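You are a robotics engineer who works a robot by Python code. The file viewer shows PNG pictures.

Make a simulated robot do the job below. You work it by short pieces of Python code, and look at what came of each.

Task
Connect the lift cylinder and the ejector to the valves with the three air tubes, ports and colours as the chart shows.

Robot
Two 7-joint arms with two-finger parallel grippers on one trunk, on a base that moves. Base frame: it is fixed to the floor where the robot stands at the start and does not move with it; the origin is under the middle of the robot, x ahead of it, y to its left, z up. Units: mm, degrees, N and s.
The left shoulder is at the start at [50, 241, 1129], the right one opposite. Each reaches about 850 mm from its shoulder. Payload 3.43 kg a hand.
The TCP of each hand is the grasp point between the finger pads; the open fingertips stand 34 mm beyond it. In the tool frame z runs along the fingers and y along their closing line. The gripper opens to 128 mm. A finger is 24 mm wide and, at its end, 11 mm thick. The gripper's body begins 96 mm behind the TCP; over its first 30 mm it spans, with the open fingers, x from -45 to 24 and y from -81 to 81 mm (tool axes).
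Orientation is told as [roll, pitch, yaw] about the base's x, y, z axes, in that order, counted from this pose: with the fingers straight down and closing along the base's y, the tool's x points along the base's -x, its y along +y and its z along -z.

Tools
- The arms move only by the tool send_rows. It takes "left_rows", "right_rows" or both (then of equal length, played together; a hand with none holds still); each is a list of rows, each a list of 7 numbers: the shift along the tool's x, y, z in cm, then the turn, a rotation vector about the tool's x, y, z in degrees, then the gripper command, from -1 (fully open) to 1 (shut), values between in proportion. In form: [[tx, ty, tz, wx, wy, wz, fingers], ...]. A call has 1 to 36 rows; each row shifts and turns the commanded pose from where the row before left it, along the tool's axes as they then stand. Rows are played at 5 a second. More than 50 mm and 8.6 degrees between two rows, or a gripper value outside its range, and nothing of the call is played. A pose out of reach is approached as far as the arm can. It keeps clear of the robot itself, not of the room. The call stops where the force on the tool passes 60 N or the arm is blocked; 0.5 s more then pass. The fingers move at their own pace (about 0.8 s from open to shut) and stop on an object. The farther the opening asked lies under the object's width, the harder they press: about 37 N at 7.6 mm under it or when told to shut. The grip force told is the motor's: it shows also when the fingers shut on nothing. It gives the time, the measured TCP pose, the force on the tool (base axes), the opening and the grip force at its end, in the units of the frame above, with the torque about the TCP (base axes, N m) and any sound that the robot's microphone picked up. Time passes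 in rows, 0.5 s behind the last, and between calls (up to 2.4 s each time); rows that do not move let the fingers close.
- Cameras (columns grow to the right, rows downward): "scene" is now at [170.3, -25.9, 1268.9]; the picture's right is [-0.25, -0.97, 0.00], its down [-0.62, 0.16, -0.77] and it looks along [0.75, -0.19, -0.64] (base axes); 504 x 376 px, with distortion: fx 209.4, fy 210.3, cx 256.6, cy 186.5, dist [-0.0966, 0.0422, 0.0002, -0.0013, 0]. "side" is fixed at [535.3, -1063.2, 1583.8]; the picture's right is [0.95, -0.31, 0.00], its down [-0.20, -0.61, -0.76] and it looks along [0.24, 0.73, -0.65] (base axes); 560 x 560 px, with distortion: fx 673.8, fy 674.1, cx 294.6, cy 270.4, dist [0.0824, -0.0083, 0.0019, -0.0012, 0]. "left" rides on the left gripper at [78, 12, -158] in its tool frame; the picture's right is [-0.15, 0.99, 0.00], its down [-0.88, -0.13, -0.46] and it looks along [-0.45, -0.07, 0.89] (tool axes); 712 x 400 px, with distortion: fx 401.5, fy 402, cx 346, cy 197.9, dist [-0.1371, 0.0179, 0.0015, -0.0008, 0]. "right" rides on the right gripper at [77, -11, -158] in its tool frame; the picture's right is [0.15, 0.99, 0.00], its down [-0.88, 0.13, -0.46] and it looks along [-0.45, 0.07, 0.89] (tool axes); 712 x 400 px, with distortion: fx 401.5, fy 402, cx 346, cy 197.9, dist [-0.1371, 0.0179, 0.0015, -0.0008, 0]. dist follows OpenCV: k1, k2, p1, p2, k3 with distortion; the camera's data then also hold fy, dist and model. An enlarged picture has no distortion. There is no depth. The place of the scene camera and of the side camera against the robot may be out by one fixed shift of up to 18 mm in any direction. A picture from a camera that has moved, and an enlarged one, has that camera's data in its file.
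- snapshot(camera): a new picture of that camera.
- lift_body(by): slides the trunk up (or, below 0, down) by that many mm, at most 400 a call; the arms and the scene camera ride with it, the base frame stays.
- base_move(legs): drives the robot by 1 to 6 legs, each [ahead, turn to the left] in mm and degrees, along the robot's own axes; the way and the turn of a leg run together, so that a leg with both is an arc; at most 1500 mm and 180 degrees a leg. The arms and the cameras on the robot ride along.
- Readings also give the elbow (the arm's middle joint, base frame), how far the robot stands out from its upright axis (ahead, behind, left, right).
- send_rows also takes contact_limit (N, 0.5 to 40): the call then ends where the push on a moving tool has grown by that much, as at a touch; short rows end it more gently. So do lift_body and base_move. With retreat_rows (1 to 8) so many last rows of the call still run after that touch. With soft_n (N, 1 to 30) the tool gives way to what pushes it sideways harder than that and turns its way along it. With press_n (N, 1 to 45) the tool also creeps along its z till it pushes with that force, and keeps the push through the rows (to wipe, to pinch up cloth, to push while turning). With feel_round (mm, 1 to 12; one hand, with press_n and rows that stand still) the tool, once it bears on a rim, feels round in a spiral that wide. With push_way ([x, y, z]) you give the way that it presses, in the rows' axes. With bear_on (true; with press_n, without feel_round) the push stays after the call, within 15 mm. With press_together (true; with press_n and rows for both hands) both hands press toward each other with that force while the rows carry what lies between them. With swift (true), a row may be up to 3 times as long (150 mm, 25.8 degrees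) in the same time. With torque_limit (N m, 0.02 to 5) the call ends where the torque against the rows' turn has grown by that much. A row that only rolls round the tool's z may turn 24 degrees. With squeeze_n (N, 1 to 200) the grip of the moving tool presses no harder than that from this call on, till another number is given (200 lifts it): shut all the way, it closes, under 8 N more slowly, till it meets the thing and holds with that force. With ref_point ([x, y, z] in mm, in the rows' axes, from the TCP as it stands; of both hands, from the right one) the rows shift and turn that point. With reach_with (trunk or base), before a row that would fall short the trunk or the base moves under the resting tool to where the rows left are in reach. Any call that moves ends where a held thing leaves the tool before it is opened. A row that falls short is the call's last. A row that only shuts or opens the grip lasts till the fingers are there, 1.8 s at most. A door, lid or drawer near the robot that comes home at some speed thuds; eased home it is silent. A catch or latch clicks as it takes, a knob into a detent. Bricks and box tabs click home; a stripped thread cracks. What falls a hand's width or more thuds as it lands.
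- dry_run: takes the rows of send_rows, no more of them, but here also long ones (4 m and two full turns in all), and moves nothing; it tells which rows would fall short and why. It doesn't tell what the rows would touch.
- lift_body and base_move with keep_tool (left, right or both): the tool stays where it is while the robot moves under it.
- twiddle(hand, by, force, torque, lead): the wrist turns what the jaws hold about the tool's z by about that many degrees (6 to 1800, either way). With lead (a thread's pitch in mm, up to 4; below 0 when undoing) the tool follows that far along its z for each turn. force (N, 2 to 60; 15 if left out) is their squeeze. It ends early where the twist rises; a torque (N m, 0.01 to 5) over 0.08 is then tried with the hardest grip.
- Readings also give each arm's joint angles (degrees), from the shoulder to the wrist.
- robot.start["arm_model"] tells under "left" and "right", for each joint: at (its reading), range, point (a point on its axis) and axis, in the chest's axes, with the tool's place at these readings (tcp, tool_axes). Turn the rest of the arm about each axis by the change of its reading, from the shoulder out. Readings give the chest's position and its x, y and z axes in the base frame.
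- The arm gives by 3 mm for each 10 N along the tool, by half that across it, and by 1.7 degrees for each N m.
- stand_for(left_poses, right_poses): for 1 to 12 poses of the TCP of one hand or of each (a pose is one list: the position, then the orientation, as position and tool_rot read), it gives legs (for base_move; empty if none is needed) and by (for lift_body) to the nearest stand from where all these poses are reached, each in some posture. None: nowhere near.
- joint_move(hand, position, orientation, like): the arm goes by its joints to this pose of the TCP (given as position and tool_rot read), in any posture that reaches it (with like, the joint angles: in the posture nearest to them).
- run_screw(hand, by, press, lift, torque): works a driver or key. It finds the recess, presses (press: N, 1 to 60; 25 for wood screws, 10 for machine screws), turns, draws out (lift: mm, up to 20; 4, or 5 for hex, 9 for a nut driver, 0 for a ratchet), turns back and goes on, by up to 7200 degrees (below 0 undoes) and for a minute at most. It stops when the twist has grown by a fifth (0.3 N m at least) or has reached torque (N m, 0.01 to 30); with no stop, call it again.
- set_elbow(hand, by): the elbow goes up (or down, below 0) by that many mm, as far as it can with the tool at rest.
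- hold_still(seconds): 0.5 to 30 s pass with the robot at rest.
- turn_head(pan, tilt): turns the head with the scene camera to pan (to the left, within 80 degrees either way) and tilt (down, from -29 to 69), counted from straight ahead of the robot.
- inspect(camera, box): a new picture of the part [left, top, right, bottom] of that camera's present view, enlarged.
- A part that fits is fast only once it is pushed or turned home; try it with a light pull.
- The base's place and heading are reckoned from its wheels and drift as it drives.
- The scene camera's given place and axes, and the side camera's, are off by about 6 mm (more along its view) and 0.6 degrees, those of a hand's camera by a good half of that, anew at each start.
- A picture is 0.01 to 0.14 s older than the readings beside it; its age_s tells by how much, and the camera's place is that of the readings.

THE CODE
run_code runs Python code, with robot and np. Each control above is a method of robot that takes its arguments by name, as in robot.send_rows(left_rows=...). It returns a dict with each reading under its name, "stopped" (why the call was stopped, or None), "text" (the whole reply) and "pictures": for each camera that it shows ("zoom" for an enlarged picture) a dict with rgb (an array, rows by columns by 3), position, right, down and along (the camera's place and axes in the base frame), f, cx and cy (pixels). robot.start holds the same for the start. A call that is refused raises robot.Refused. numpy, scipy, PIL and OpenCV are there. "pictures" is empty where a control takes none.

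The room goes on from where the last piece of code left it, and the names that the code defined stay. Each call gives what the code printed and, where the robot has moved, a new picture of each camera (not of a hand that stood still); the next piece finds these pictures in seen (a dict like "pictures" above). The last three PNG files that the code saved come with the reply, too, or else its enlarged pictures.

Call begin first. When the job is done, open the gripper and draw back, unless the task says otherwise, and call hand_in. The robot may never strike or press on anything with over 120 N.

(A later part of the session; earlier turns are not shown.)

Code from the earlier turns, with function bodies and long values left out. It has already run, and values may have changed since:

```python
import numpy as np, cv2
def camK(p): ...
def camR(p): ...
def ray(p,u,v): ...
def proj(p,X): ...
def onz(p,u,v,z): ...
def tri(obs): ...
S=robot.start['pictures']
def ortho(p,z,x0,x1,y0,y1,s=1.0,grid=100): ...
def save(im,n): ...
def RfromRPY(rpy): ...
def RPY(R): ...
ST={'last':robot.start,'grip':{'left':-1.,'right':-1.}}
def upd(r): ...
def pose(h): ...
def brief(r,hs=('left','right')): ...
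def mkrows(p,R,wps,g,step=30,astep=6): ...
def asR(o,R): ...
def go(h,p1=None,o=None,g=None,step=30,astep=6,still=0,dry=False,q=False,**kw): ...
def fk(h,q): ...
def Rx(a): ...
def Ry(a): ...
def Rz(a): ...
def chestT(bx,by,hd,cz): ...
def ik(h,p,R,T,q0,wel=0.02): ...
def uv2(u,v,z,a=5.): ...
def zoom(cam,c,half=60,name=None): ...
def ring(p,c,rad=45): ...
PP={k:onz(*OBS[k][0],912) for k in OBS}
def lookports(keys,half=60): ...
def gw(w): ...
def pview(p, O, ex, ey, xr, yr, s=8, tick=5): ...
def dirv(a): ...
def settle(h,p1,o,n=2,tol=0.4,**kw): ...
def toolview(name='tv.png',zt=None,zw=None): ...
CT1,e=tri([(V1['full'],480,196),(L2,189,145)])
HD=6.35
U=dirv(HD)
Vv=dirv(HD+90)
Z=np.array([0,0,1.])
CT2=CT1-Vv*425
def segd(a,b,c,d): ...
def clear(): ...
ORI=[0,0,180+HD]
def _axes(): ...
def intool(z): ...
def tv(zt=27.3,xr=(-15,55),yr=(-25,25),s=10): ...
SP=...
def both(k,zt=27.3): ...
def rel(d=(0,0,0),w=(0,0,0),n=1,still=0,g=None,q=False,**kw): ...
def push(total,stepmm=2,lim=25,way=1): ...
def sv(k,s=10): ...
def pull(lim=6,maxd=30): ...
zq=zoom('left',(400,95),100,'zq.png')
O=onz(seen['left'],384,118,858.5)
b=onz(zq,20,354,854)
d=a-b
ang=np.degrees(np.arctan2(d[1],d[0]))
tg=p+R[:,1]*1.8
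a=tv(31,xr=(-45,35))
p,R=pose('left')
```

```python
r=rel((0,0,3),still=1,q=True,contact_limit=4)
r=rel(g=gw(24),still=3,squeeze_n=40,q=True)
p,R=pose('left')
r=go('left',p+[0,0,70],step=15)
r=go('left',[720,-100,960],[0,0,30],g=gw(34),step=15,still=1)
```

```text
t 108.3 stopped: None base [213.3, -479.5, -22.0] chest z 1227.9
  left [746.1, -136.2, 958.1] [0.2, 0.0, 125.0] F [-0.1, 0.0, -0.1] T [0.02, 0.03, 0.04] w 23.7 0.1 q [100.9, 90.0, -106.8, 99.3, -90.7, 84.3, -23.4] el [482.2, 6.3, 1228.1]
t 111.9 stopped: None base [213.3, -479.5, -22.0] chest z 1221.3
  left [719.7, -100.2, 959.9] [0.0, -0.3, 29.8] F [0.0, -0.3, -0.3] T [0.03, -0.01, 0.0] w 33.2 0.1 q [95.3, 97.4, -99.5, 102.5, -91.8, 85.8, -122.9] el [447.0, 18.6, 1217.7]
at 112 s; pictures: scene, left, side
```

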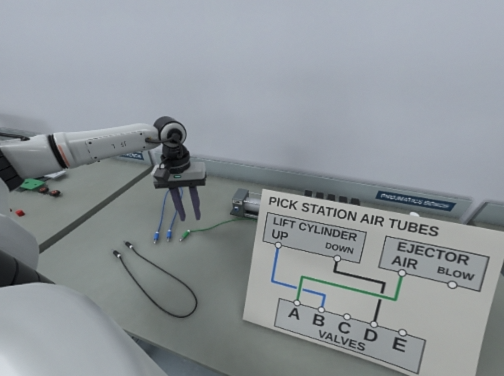

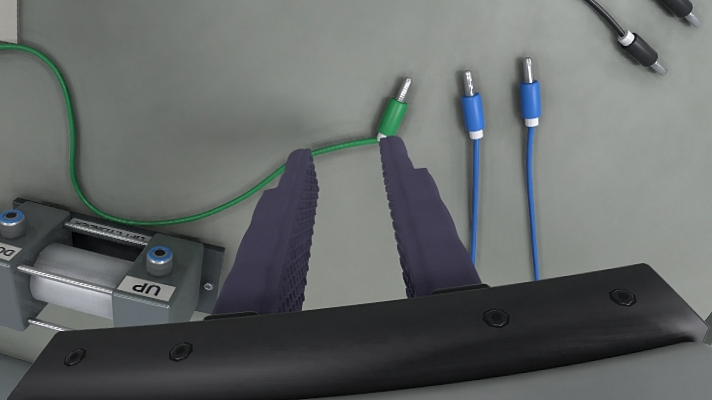

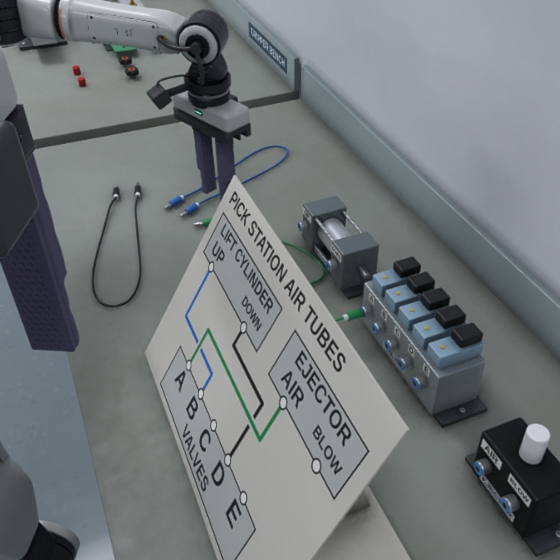

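```python
ZP=858.0
def findplug(col,guess,name='tv.png',L=None):
    if L is None: L=robot.snapshot(camera='left')['pictures']['left']
    O=np.array([guess[0],guess[1],ZP]);c=proj(L,O)[0]
    dist=np.linalg.norm(O-L['position']);half=max(60,min(170,45*401/dist*712/400))
    z=zoom('left',c,half);s=8
    ex=pose('left')[1][:,0]*[1,1,0];ex/=np.linalg.norm(ex);ey=np.cross(Z,ex)
    im=pview(z,O,ex,ey,(-45,45),(-45,45),s,0);f=im.astype(int)
    if col=='green': m=(f[...,1]-f[...,0]>28)&(f[...,1]-f[...,2]>15)
    elif col=='blue': m=(f[...,2]-f[...,0]>55)
    else: m=(f.max(2)<88)&(f.max(2)>3)&(f[...,2]-f[...,1]<10)
    m=cv2.morphologyEx(m.astype('u1'),cv2.MORPH_CLOSE,cv2.getStructuringElement(2,(21,21)))
    m=cv2.morphologyEx(m,cv2.MORPH_OPEN,cv2.getStructuringElement(2,(49,49)))
    n,lab,stt,cen=cv2.connectedComponentsWithStats(m)
    i=1+np.argmin(np.linalg.norm(cen[1:]-360,axis=1))
    rr,cc=np.nonzero(lab==i);xy=np.c_[45-rr/s,45-cc/s];c=xy.mean(0)
    ax=np.linalg.svd(xy-c,full_matrices=False)[2][0]
    for it in range(2):
        t=(xy-c)@ax;nn=(xy-c)@[-ax[1],ax[0]];T=[];N=[]
        for t0 in np.arange(-7,7.1,1):
            k=abs(t-t0)<.3;T.append(t0);N.append((nn[k].min()+nn[k].max())/2)
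        b,a=np.polyfit(T,N,1);c=c+a*np.array([-ax[1],ax[0]]);ax=ax+b*np.array([-ax[1],ax[0]]);ax/=np.linalg.norm(ax)
    def px(q): return (int(round((45-q[1])*s)),int(round((45-q[0])*s)))
    nrm=np.array([-ax[1],ax[0]])
    def wh(sg): return np.mean([f[px(c+sg*ax*d+nrm*e)[::-1]].min() for d in (14,15,16) for e in (-3,-2,0,2,3)])
    if wh(1)>wh(-1): ax=-ax
    t=(xy-c)@ax;nn=(xy-c)@[-ax[1],ax[0]]
    cv2.arrowedLine(im,px(c),px(c+ax*35),(255,0,0),1,tipLength=.05);cv2.circle(im,px(c),3,(255,255,0))
    save(im,name)
    C=O+c[0]*ex+c[1]*ey;d=ax[0]*ex+ax[1]*ey;ang=np.degrees(np.arctan2(d[1],d[0]))
    print(col,'centre',C.round(1),'dir %.1f'%ang,'len %.1f wid %.1f'%(np.ptp(t),np.ptp(nn)))
    return C,ang
C,ang=findplug('green',onz(seen['left'],394,117,ZP))
OFF=4.0
tg=C-dirv(ang)*OFF;tg[2]=918
r=go('left',tg+[0,0,30],[0,0,ang+180],g=gw(26),step=15,q=True)
r=go('left',tg,[0,0,ang+180],step=10,still=1)
C,ang=findplug('green',C)
```

```text
green centre [704.6 -73.1 858. ] dir 0.6 len 25.5 wid 13.3
t 118.6 stopped: None base [213.3, -479.5, -22.0] chest z 1228.7
  left [700.5, -72.6, 917.4] [-0.2, -0.2, -179.2] F [0.1, -0.2, 0.8] T [-0.01, -0.01, 0.0] w 25.5 0.1 q [92.4, 101.1, -105.6, 102.1, -93.4, 77.5, 24.4] el [425.9, 24.6, 1220.2]
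green centre [703.9 -74.  858. ] dir -179.5 len 25.0 wid 12.7
at 119 s; pictures: scene, left, side, tv.png
```

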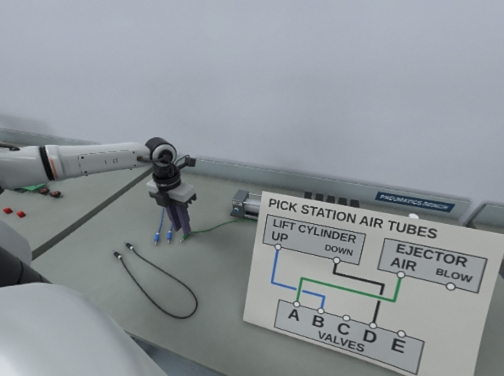

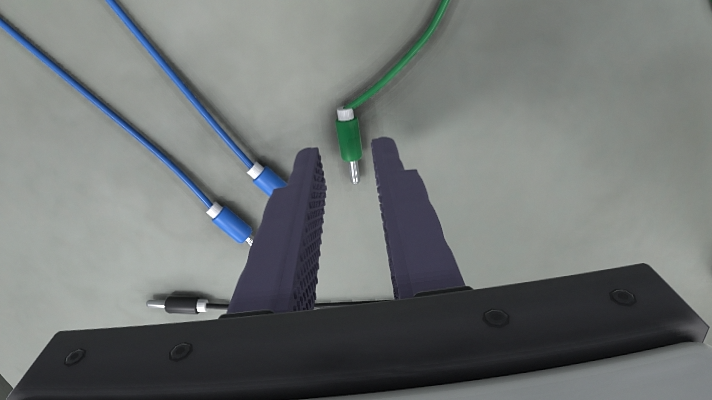

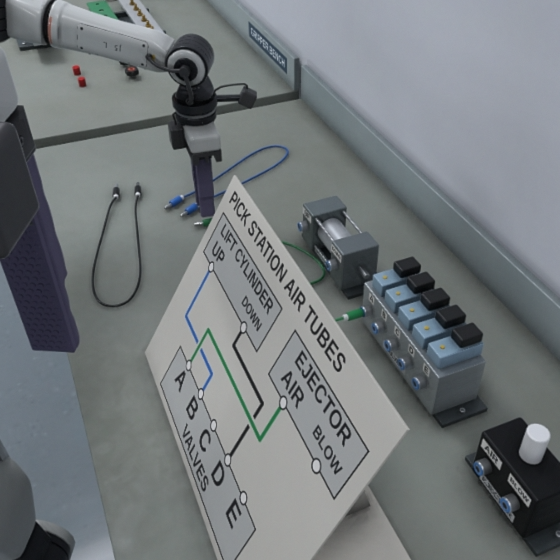

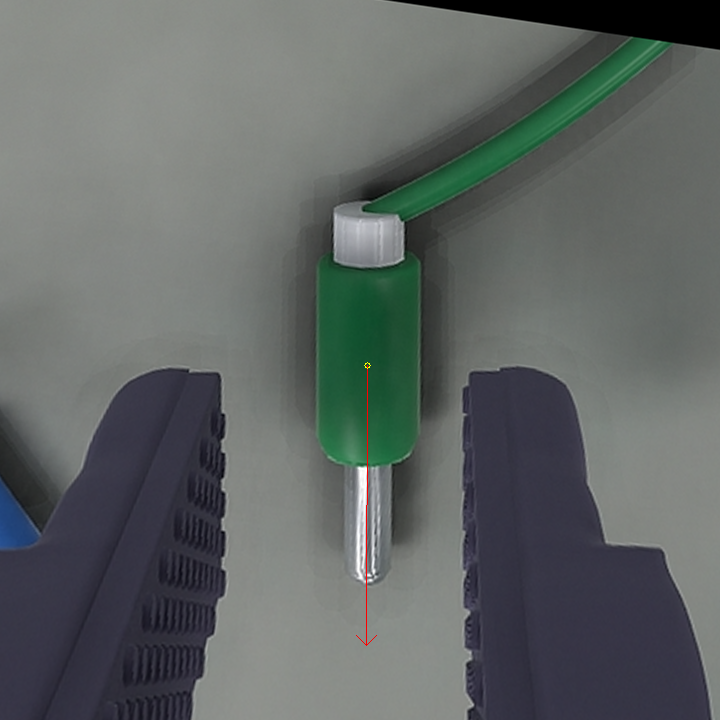

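```python
def fp(col,guess,hint,**kw):
    C,ang=findplug(col,guess,**kw)
    if np.cos(np.radians(ang-hint))<0: ang+=180
    return C,ang%360
ang=180.5
tg=C-dirv(ang)*OFF;tg[2]=918
r=go('left',tg+[0,0,25],[0,0,90],step=10,astep=8,q=True)
r=go('left',tg,[0,0,ang+180],step=10,astep=8,still=1)
C,ang=fp('green',C,180)
```

```text
t 124.3 stopped: None base [213.3, -479.5, -22.0] chest z 1223.1
  left [708.3, -73.6, 918.0] [-0.3, -0.2, 0.3] F [-0.1, 0.2, 0.0] T [0.01, 0.02, -0.01] w 25.5 0.1 q [84.1, 99.9, -97.8, 100.8, -91.4, 76.2, -156.7] el [432.0, 23.1, 1225.3]
green centre [705.3 -73.  858. ] dir -179.3 len 25.9 wid 12.9
at 124 s; pictures: scene, left, side, tv.png
```

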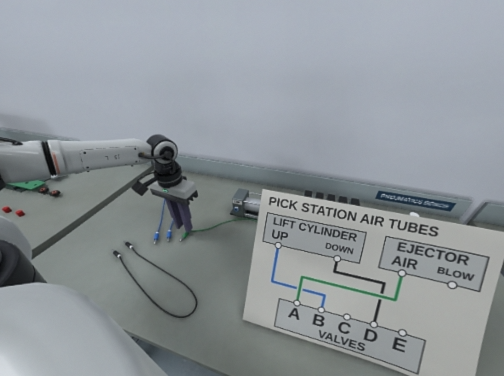

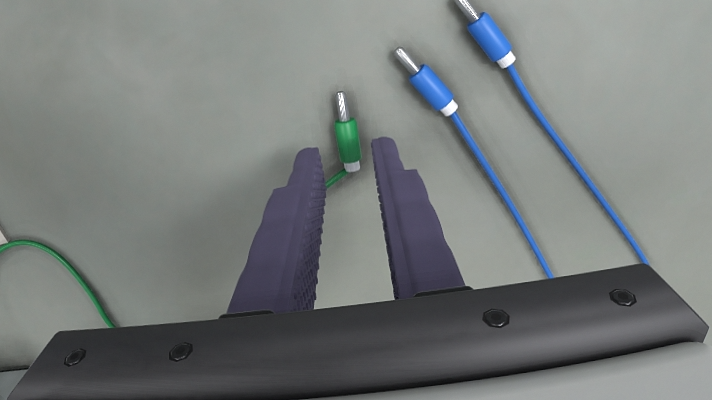

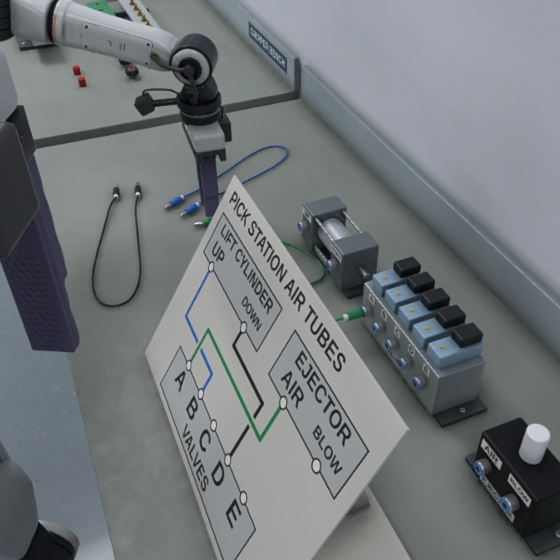

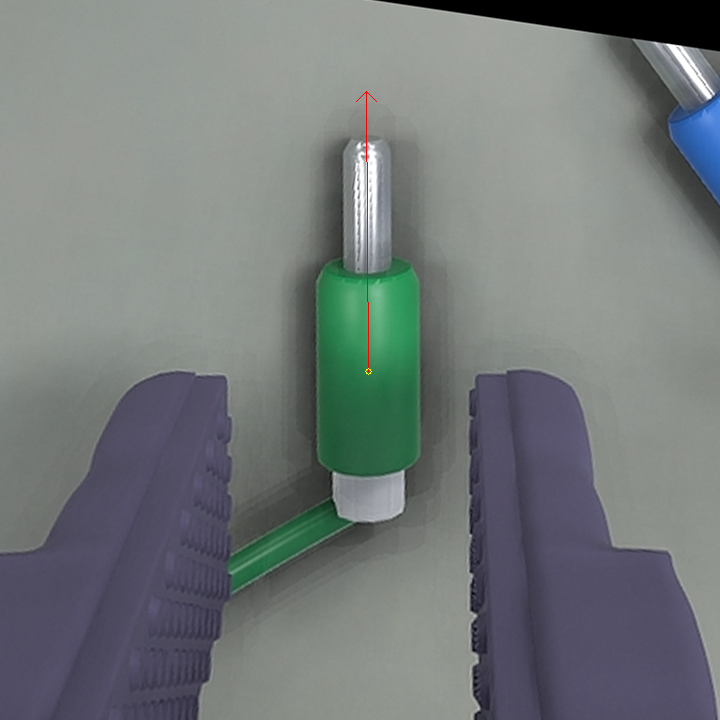

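```python
def grasp(C,ang,zt=884.6):
    tg=C-dirv(ang)*OFF;tg[2]=893
    go('left',tg,[0,0,ang+180],step=8,contact_limit=4,still=1,q=True)
    tg[2]=zt
    r=go('left',tg,[0,0,ang+180],step=3,contact_limit=4,still=2)
    a=tv();
    return a
def close_lift(h=50):
    r=rel(g=1.0,still=4,squeeze_n=40);b=tv();zc=pose('left')[0][2]
    r=rel((0,0,-h),n=4,still=1);c=tv()
    print('zt',zc-856.4);return b,c,zc-856.4
a=grasp(C,ang);save(a,'b.png')
```

```text
t 126.9 stopped: None base [213.3, -479.5, -22.0] chest z 1223.1
  left [708.6, -73.7, 884.2] [0.1, 0.1, 0.9] F [0.4, 1.5, -0.9] T [-0.02, 0.0, -0.01] w 25.5 0.0 q [80.9, 97.7, -100.9, 98.9, -92.1, 70.1, -155.4] el [441.0, 19.5, 1224.8]
at 127 s; pictures: scene, left, side, b.png
```

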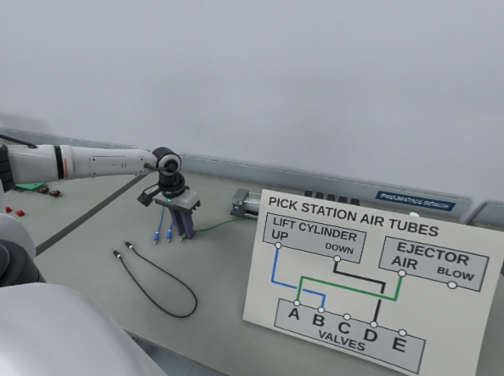

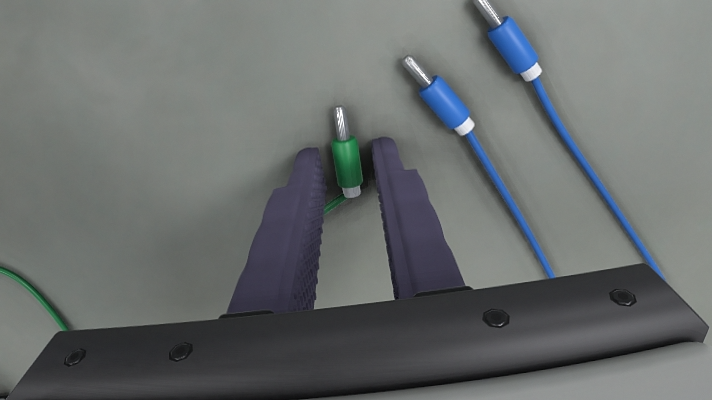

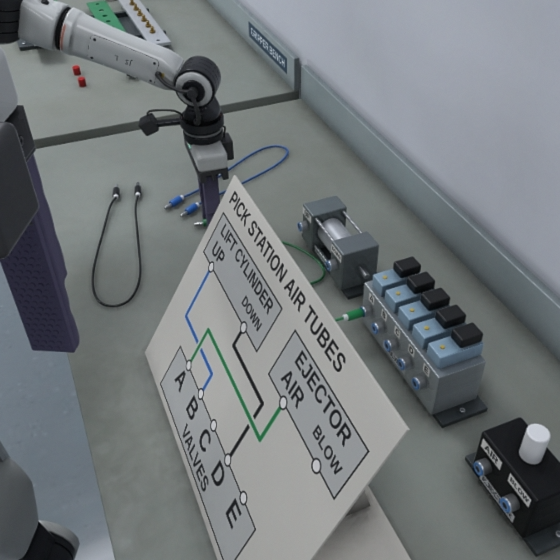

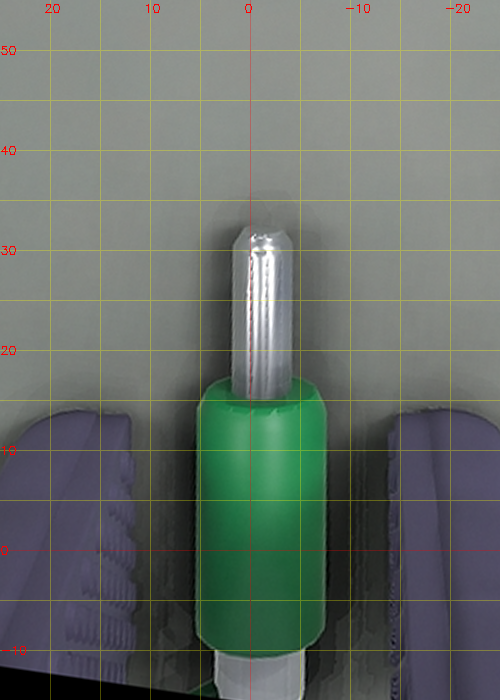

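```python
r=rel((-0.7,0,0),still=1,q=True)
b,c,zt=close_lift(60);save(np.hstack([b,c]),'b.png')
r=go('left',[720,-150,990],[0,0,95],step=20,q=True)
r=go('left',[770,-250,1000],ORI,step=20);clear()
```

```text
t 129.1 stopped: None base [213.3, -479.5, -22.0] chest z 1223.1
  left [709.5, -73.6, 884.4] [0.1, 0.2, 0.5] F [0.2, 0.7, 0.3] T [-0.03, -0.01, 0.0] w 11.4 36.6 q [80.9, 97.5, -100.9, 98.6, -92.0, 70.1, -156.0] el [441.6, 17.2, 1223.9]
t 130.3 stopped: None base [213.3, -479.5, -22.0] chest z 1223.1
  left [709.2, -73.3, 942.5] [0.1, 0.2, 0.5] F [-0.6, 0.8, 0.0] T [0.02, -0.02, 0.03] w 11.4 36.7 q [83.7, 100.4, -92.6, 101.4, -90.7, 81.1, -156.3] el [428.6, 24.0, 1225.5]
zt 28.0
t 137.5 stopped: None base [213.3, -479.5, -22.0] chest z 1227.6
  left [769.8, -249.4, 1001.2] [0.0, 0.1, -173.7] F [0.5, -0.8, -1.6] T [0.0, 0.03, 0.01] w 11.4 36.8 q [81.8, 74.1, -78.3, 99.8, -91.7, 94.1, 53.9] el [551.2, -44.7, 1216.9]
forearm axis to chart 168, tool axis to chart 111
at 138 s; pictures: scene, left, side, b.png
```

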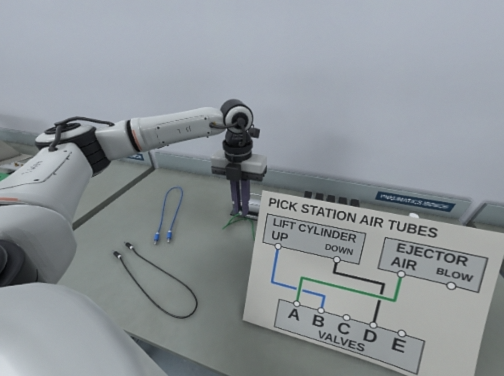

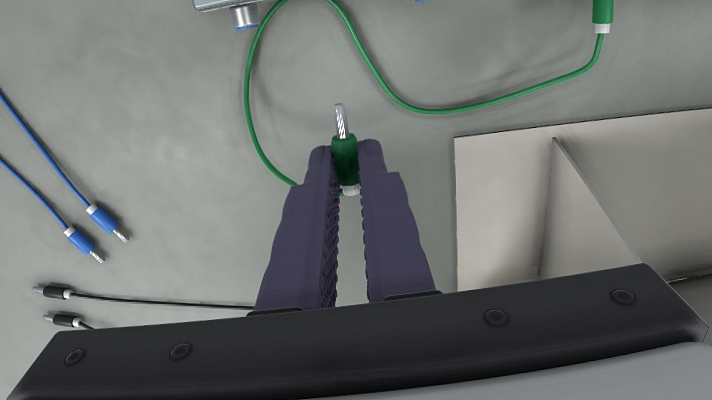

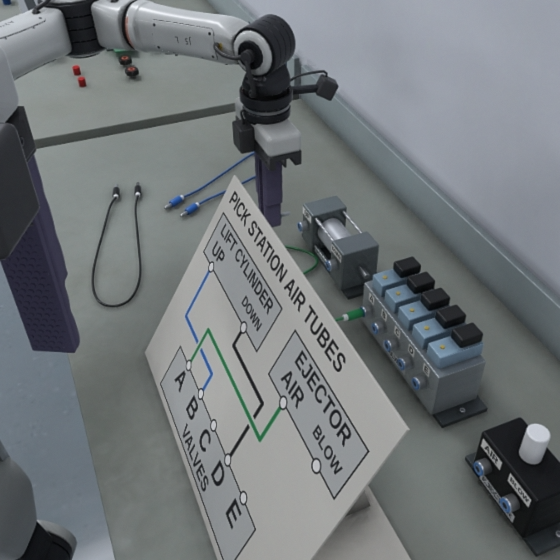

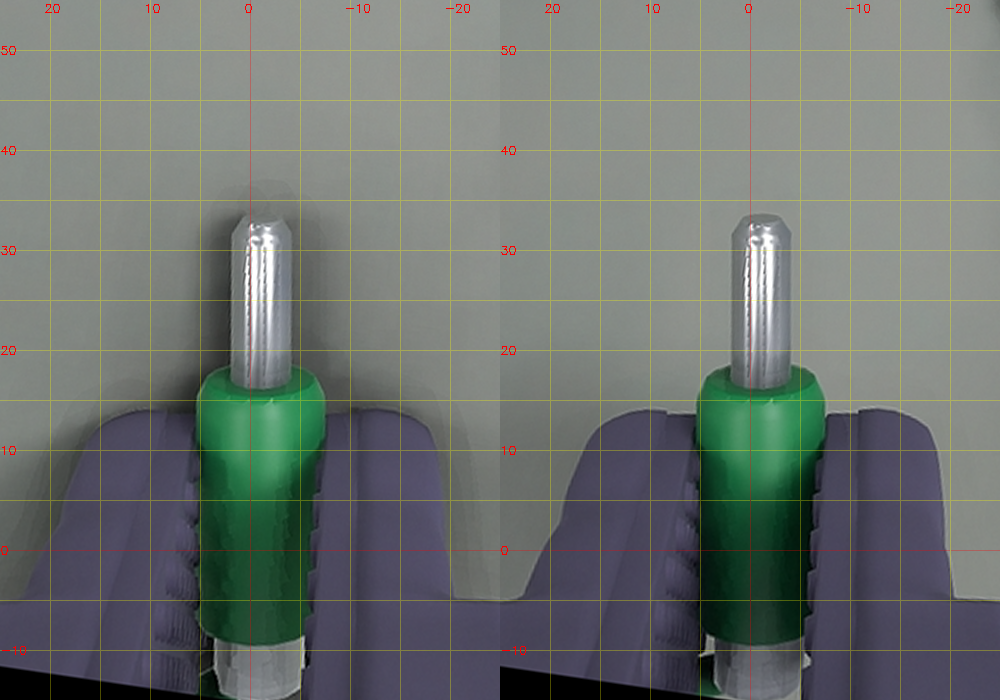

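```python
r=upd(robot.set_elbow(hand='left',by=70));brief(r,('left',));clear()
tg=PP['B']-U*48;tg[2]=1000
r=go('left',tg,ORI,step=15,contact_limit=8);clear()
```

```text
t 139.3 stopped: None base [213.3, -479.5, -22.0] chest z 1223.1
  left [769.5, -249.2, 1000.9] [0.1, 0.1, -173.7] F [0.0, -0.3, 0.1] T [0.01, 0.02, -0.01] w 11.4 36.9 q [126.8, 70.1, -133.1, 99.8, -79.7, 80.2, 52.6] el [547.9, -47.9, 1283.5]
forearm axis to chart 168, tool axis to chart 111
t 148.1 stopped: None base [213.3, -479.5, -22.0] chest z 1220.8
  left [816.5, -456.3, 999.4] [0.0, 0.1, -173.7] F [-0.1, 0.2, 0.3] T [0.02, 0.03, -0.02] w 11.4 36.5 q [108.4, 35.3, -118.5, 76.5, -71.0, 77.0, 63.6] el [643.0, -217.4, 1295.8]
forearm axis to chart 152, tool axis to chart 98
at 148 s; pictures: scene, left, side
```

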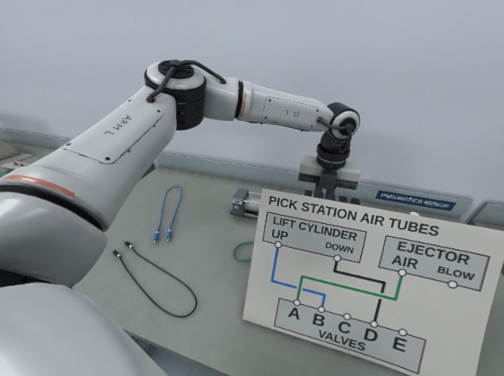

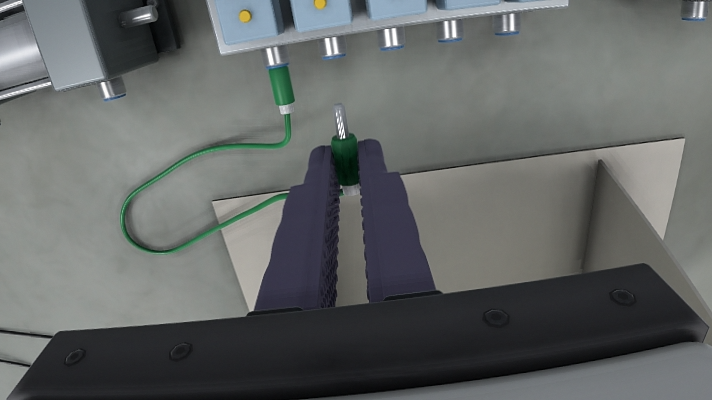

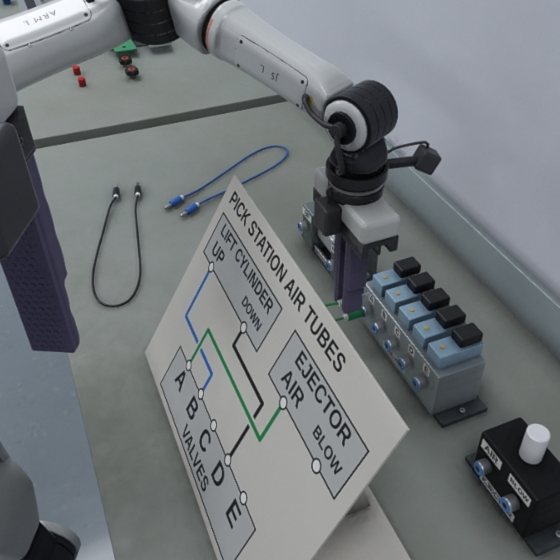

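```python
def portrow(keys,half=150,name='t.png'):
    # top view of the fittings: returns offsets of each blue ring from the stored place (along U, along V)
    L=robot.snapshot(camera='left')['pictures']['left'];out={};tiles=[]
    for k in keys:
        c=proj(L,PP[k])[0]
        if not(10<c[0]<700 and 5<c[1]<280): print(k,'out',c.round());continue
        z=zoom('left',c,90);im=pview(z,PP[k],U,Vv,(-20,20),(-20,20),8,0);f=im.astype(int)
        m=(f[...,2]-f[...,0]>45)&(f[...,0]<75)&(f[...,2]>70)
        n,lab,stt,cen=cv2.connectedComponentsWithStats(m.astype('u1'))
        if n<2: print(k,'none');continue
        i=1+np.argmax(stt[1:,4]);x,y,w,h,_=stt[i]
        out[k]=np.array([20-(y+h/2)/8,20-(x+w/2)/8]);cv2.rectangle(im,(x,y),(x+w,y+h),(255,0,0));cv2.putText(im,k,(3,15),0,.5,(255,255,0));tiles.append(im)
        print(k,out[k].round(1),'w %.1f'%(w/8))
    if tiles: save(np.hstack(tiles),name)
    return out
o1=portrow(['DOWN','B','C','D','E'],name='t0.png')
r=upd(robot.base_move(legs=[[0,-30]],keep_tool='left'));brief(r);clear()
o2=portrow(['DOWN','B','C','D','E'])
```

```text
DOWN [-3.2 -2.5] w 13.2
B [-3.  -5.9] w 5.4
C [-2.9 -5.6] w 6.4
D [-2.9 -1.8] w 14.8
E [-2.7  0.7] w 10.4
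t 153.2 stopped: None base [207.3, -478.4, -51.9] chest z 1225.4
  left [817.6, -449.2, 999.9] [0.0, -0.1, -173.2] F [0.1, -0.9, 0.1] T [0.01, 0.01, 0.0] w 11.4 36.5 q [125.1, 92.6, -122.1, 106.6, -90.5, 93.3, 72.8] el [676.3, -184.5, 1219.7]
  right [277.4, -916.3, 1326.0] [0.3, 0.1, -51.6] F [-0.2, 0.3, 0.0] T [-0.02, -0.02, -0.01] w 127.9 0.2 q [141.8, 38.7, -99.9, 85.6, -49.6, 114.9, -127.3] el [9.8, -904.5, 1419.9]
forearm axis to chart 126, tool axis to chart 100
DOWN [-3.6  4.3] w 13.1
B [-1.5  2.3] w 5.4
C [-1.1  7. ] w 14.5
D [-0.6  6.8] w 14.1
E [-0.1  9.7] w 10.1
at 153 s; pictures: scene, right, left, side, t0.png, t.png
```

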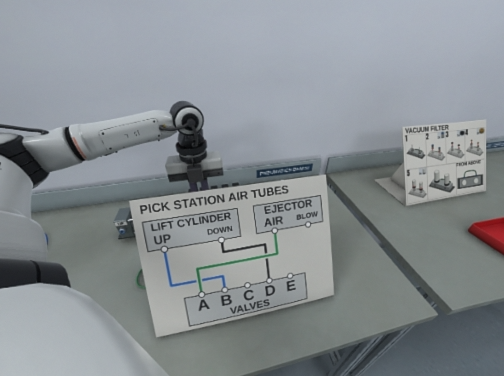

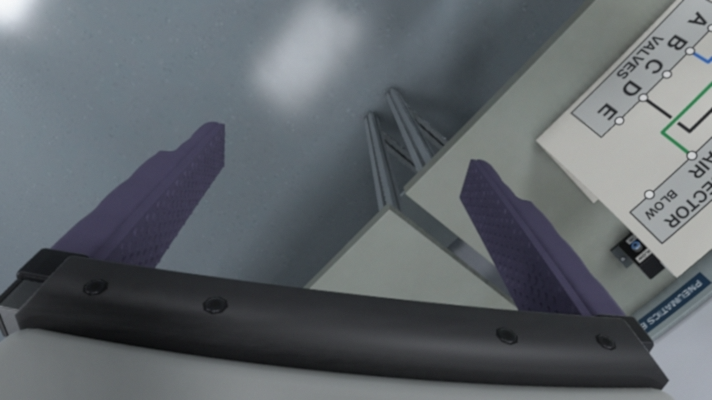

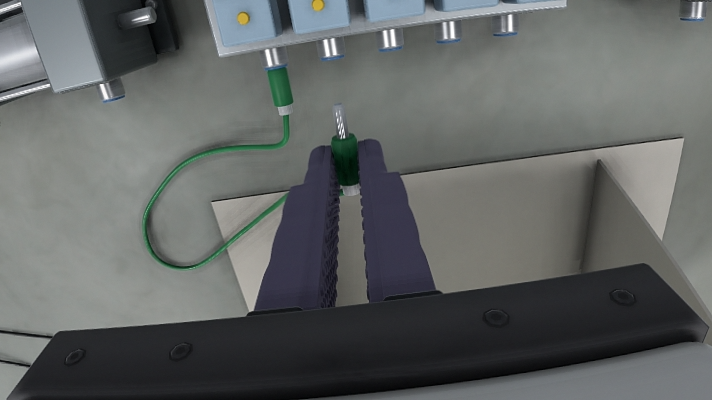

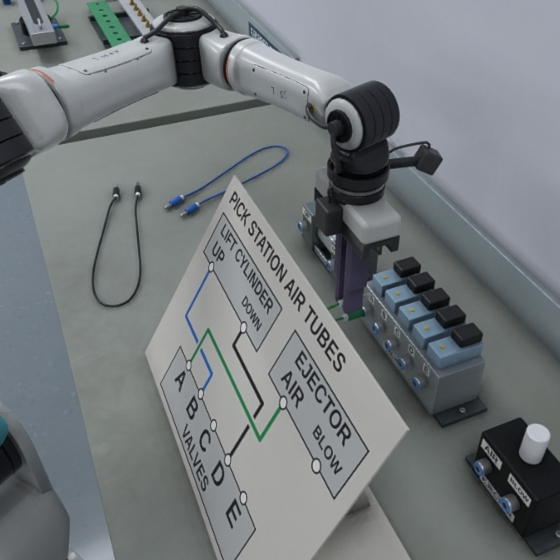

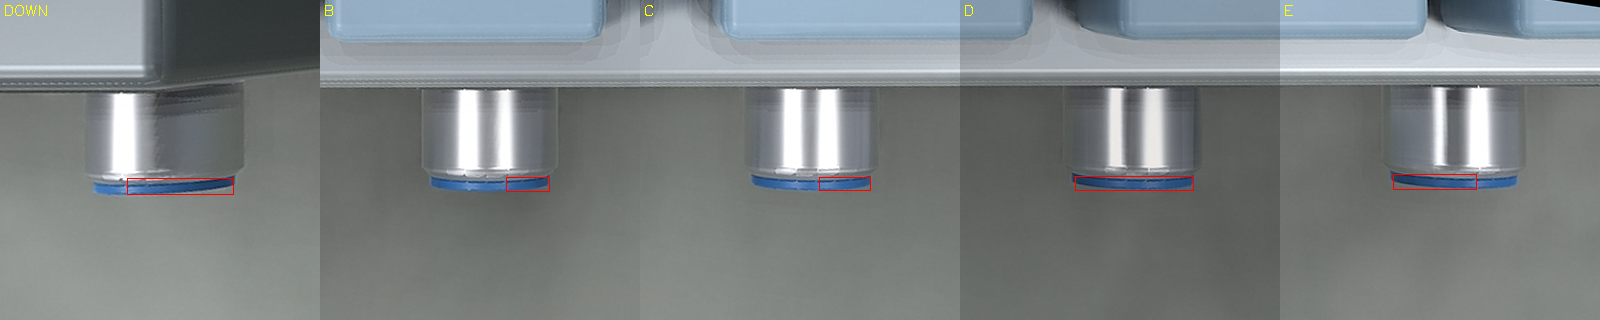

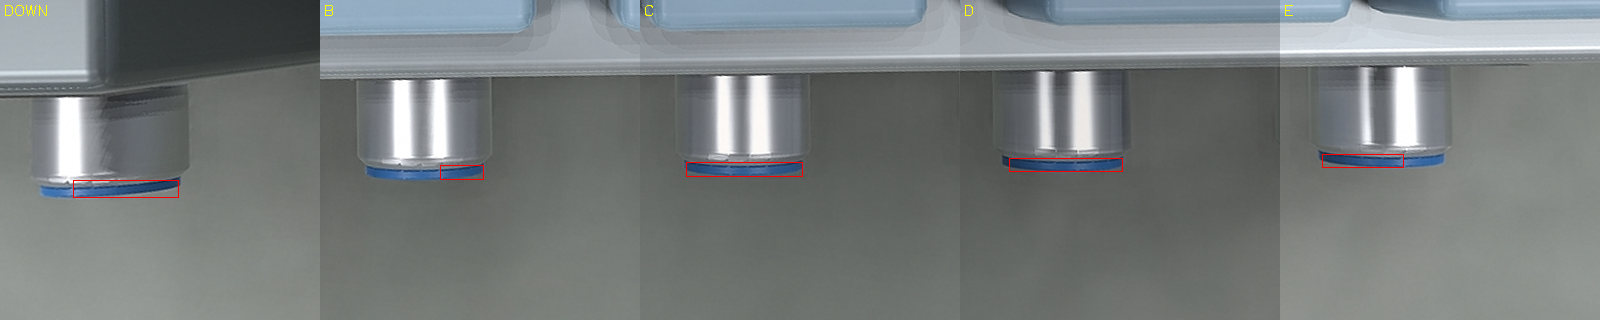

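```python
def reframe(dU,dV,dth,about):
    global HD,U,Vv,CT1,CT2,ORI
    about=np.array(about).copy();sh=U*dU+Vv*dV
    f=lambda X: Rz(dth)@(X-about)+about+sh
    for k in PP: PP[k]=f(PP[k])
    CT1=f(CT1);CT2=f(CT2);HD+=dth;U=dirv(HD);Vv=dirv(HD+90);ORI=[0,0,180+HD]
reframe(1.5,8.2,0.7,PP['B'])
r=upd(robot.set_elbow(hand='left',by=90));brief(r,('left',));clear()
tg=PP['E']-U*48-Vv*30;tg[2]=1000
r=go('left',tg,ORI,step=15,contact_limit=8);clear()
```

```text
t 156.8 stopped: None base [207.3, -478.4, -51.9] chest z 1226.8
  left [817.6, -449.5, 1000.0] [0.0, 0.0, -173.2] F [-0.7, -0.9, 0.2] T [-0.02, 0.0, 0.02] w 11.4 37.1 q [3.8, 104.8, -14.1, 106.5, -78.3, 76.4, 71.1] el [672.9, -193.9, 1302.6]
forearm axis to chart 157, tool axis to chart 98
t 162.7 stopped: None base [207.3, -478.4, -51.9] chest z 1227.3
  left [835.4, -580.3, 999.3] [-0.1, 0.0, -173.2] F [0.6, -0.8, 0.1] T [0.0, 0.03, 0.01] w 11.4 36.7 q [-44.8, 126.4, 24.3, 90.3, -62.6, 65.9, 74.2] el [712.6, -334.9, 1349.2]
forearm axis to chart 159, tool axis to chart 100
at 163 s; pictures: scene, left, side
```

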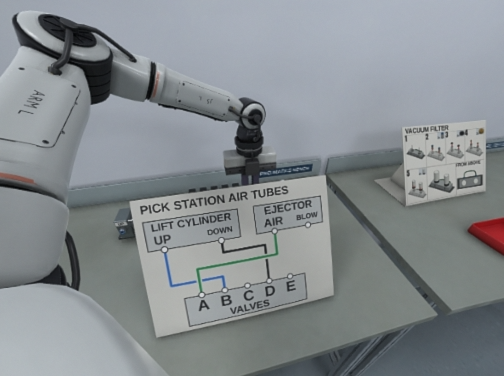

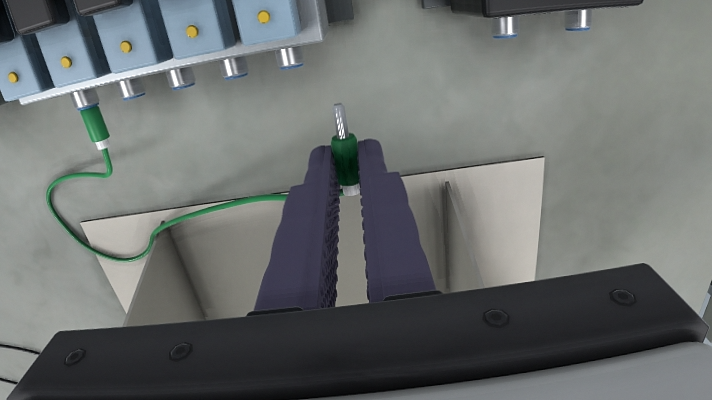

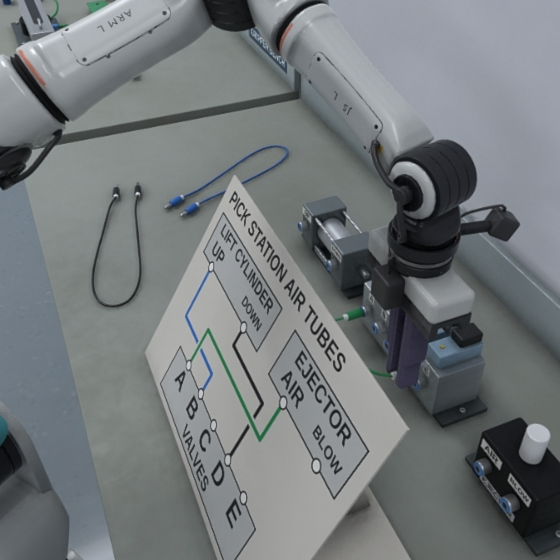

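```python
pre=PP['AIR']-U*48;pre[2]=985
p,R=pose('left');R1=RfromRPY(ORI)
rows=mkrows(p,R,[(pre,R1),(pre*[1,1,0]+[0,0,928],R1),(pre*[1,1,0]+[0,0,928]+U*45,R1)],1.0,step=15)
d=robot.dry_run(left_rows=rows);print(d['text'])
if 'every row' in d['text']:
    r=go('left',pre,ORI,step=12,contact_limit=5);clear()
```

```text
left hand would fall short: row 13, 14, 15 (row 13: joint 1, 2 at its end (1 is at the shoulder); short by 9.0 mm and 0.0 degrees; another posture of the arm reaches the last pose; with reach_with the robot looks for a place from which the rows are in reach)
at 163 s; pictures: scene, side
```

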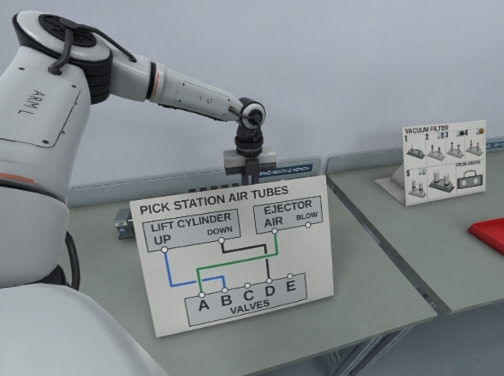

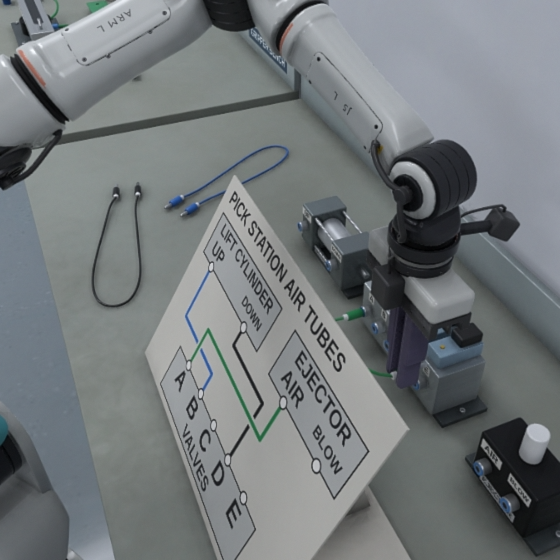

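```python
tg=PP['A']-U*48+Vv*10;tg[2]=1005
r=go('left',tg,ORI,step=15,contact_limit=8);clear()
dz=1222-ST['last']['left_elbow'][2]
r=upd(robot.set_elbow(hand='left',by=dz));brief(r,('left',));clear()
```

```text
t 170.4 stopped: None base [207.3, -478.4, -51.9] chest z 1222.4
  left [811.0, -401.5, 1004.2] [0.1, 0.1, -172.7] F [-1.1, 0.3, 0.5] T [0.0, 0.01, 0.0] w 11.4 37.1 q [19.9, 113.5, -35.4, 109.9, -72.8, 70.2, 64.6] el [640.6, -170.8, 1336.3]
forearm axis to chart 161, tool axis to chart 97
t 173.1 stopped: None base [207.3, -478.4, -51.9] chest z 1225.1
  left [811.9, -401.7, 1005.2] [0.1, 0.1, -172.7] F [0.5, -0.2, 1.3] T [0.03, 0.04, 0.03] w 11.4 36.7 q [82.6, 100.6, -80.6, 109.8, -88.0, 91.5, 68.2] el [646.4, -150.7, 1234.6]
forearm axis to chart 137, tool axis to chart 98
at 173 s; pictures: scene, left, side
```

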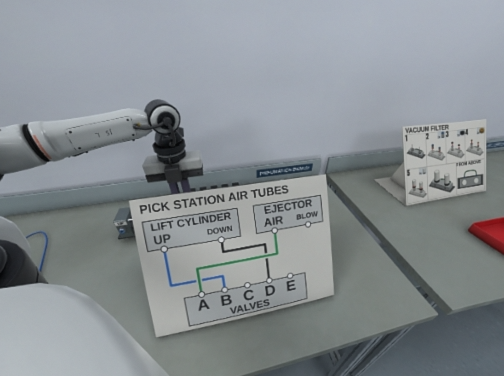

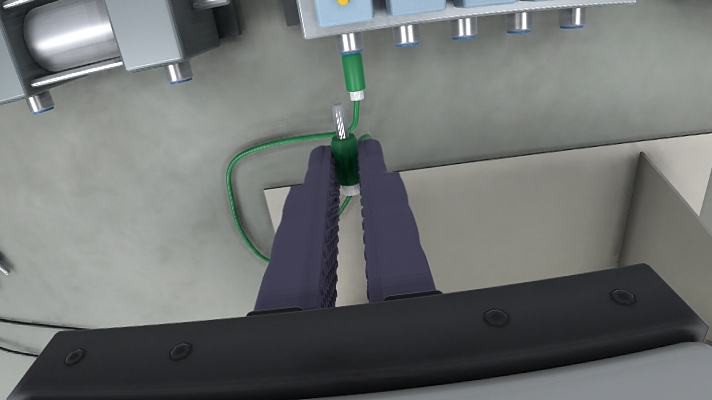

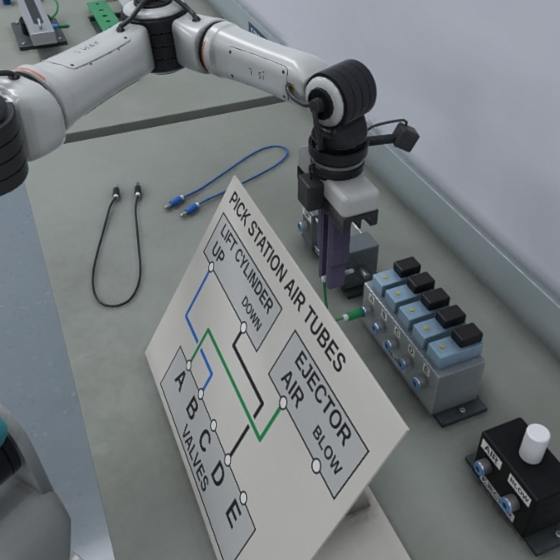

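```python
r=upd(robot.set_elbow(hand='left',by=-20));brief(r,('left',));clear()
tg=PP['D']-U*46;tg[2]=1005
r=go('left',tg,ORI,step=12,contact_limit=8);clear()
```

```text
t 174.7 stopped: None base [207.3, -478.4, -51.9] chest z 1217.6
  left [809.9, -401.3, 1002.1] [0.0, -0.1, -172.7] F [-0.9, 0.5, -0.9] T [-0.05, -0.04, 0.0] w 11.4 37.2 q [93.2, 100.4, -88.9, 109.8, -89.0, 94.2, 68.2] el [647.0, -149.7, 1219.9]
forearm axis to chart 130, tool axis to chart 96
t 179.8 stopped: None base [207.3, -478.4, -51.9] chest z 1216.7
  left [827.4, -517.4, 1006.7] [0.1, 0.0, -172.7] F [-0.4, -0.1, 0.0] T [-0.01, 0.04, 0.0] w 11.4 36.6 q [91.2, 79.6, -86.5, 98.9, -89.0, 94.5, 78.1] el [711.8, -240.1, 1217.7]
forearm axis to chart 121, tool axis to chart 99
at 180 s; pictures: scene, left, side
```

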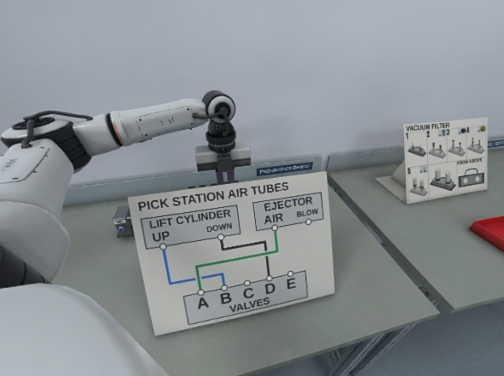

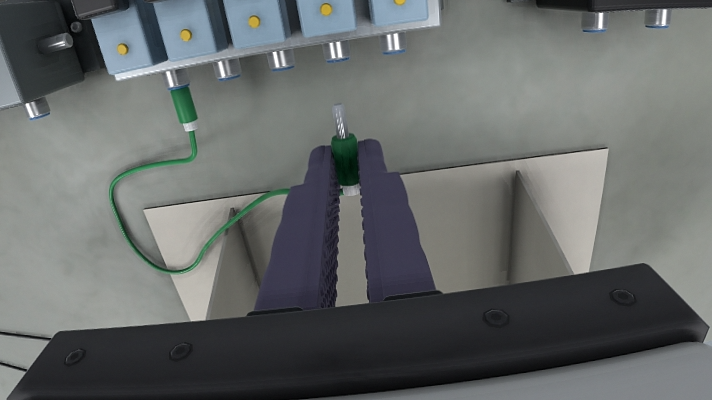

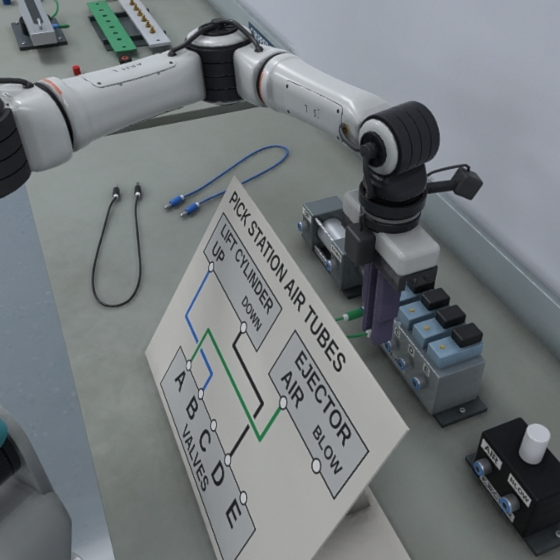

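```python
r=upd(robot.set_elbow(hand='left',by=45));brief(r,('left',));clear()
tg=PP['E']-U*44-Vv*50;tg[2]=1000
r=go('left',tg,ORI,step=12,contact_limit=5);clear()
r=upd(robot.set_elbow(hand='left',by=40));brief(r,('left',));clear()
p,R=pose('left');R1=RfromRPY(ORI)
rows=mkrows(p,R,[(pre,R1),(pre*[1,1,0]+[0,0,928],R1),(pre*[1,1,0]+[0,0,928]+U*45,R1)],1.0,step=15)
d=robot.dry_run(left_rows=rows);print(d['text'])
if 'every row' in d['text']:
    r=go('left',pre,ORI,step=12,contact_limit=4);clear()
```

```text
t 181.5 stopped: None base [207.3, -478.4, -51.9] chest z 1218.9
  left [827.1, -517.2, 1006.5] [0.1, -0.1, -172.9] F [-0.4, -0.1, 0.4] T [-0.01, -0.01, 0.01] w 11.4 36.6 q [131.0, 76.5, -133.7, 99.0, -81.8, 85.2, 77.4] el [710.2, -242.4, 1262.9]
forearm axis to chart 151, tool axis to chart 99
t 185.4 stopped: None base [207.3, -478.4, -51.9] chest z 1220.2
  left [843.3, -601.2, 1001.9] [-0.1, -0.1, -172.7] F [-0.1, -0.1, -0.2] T [0.02, -0.02, 0.02] w 11.4 36.8 q [113.0, 61.7, -119.6, 85.4, -78.4, 82.0, 79.0] el [733.1, -327.7, 1276.1]
forearm axis to chart 160, tool axis to chart 105
t 186.3 stopped: None base [207.3, -478.4, -51.9] chest z 1217.6
  left [843.3, -601.1, 1002.1] [0.0, 0.0, -172.7] F [-0.5, -1.0, 0.3] T [-0.01, -0.04, 0.01] w 11.4 36.7 q [126.2, 56.4, -139.8, 85.5, -68.6, 74.1, 76.4] el [720.4, -335.3, 1314.5]
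forearm axis to chart 164, tool axis to chart 105
every row is in reach
t 190.4 stopped: None base [207.3, -478.4, -51.9] chest z 1217.9
  left [845.3, -686.9, 985.2] [0.2, 0.3, -173.0] F [-0.3, -0.5, 0.1] T [-0.02, -0.01, 0.0] w 11.4 37.3 q [109.5, 44.4, -124.6, 70.1, -69.6, 76.0, 77.4] el [727.7, -416.7, 1287.2]
forearm axis to chart 145, tool axis to chart 96
at 190 s; pictures: scene, left, side
```

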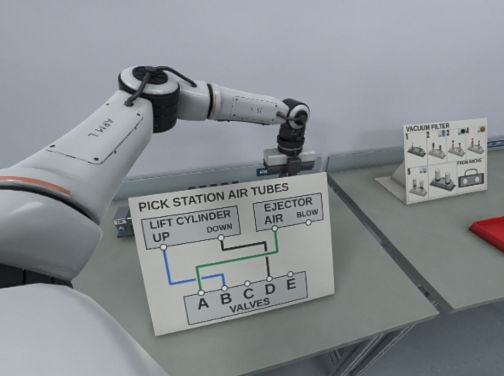

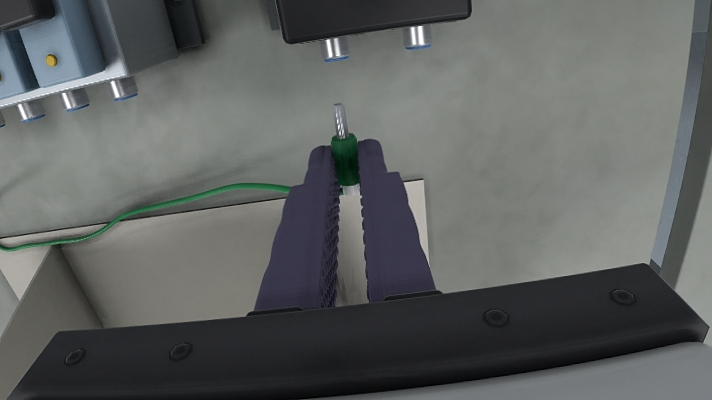

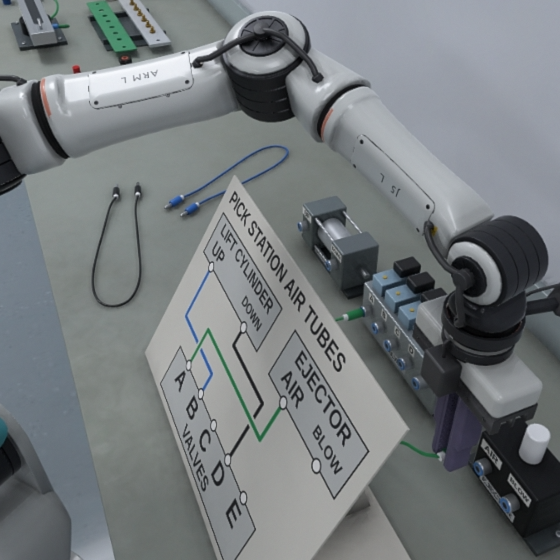

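```python
tg=pre*[1,1,0]+[0,0,928.6]
r=go('left',tg,ORI,step=10,contact_limit=6,still=2);clear()
zz=zoom('side',(475,468),45);c1=ring(zz,proj(zz,onz(S['side'],481,468,908))[0],45);print(c1)
SP['AIR']=(zz,*c1)
both('AIR')
```

```text
t 193.2 stopped: None base [207.3, -478.4, -51.9] chest z 1217.9
  left [847.2, -683.2, 928.3] [-0.1, -0.2, -173.0] F [0.4, -0.9, 0.0] T [0.0, 0.02, -0.05] w 11.4 37.5 q [102.9, 44.0, -124.8, 68.3, -70.6, 70.4, 76.5] el [734.8, -423.3, 1259.2]
forearm axis to chart 110, tool axis to chart 99
[299.88 288.92]
at 193 s; pictures: scene, left, side, b.png
```

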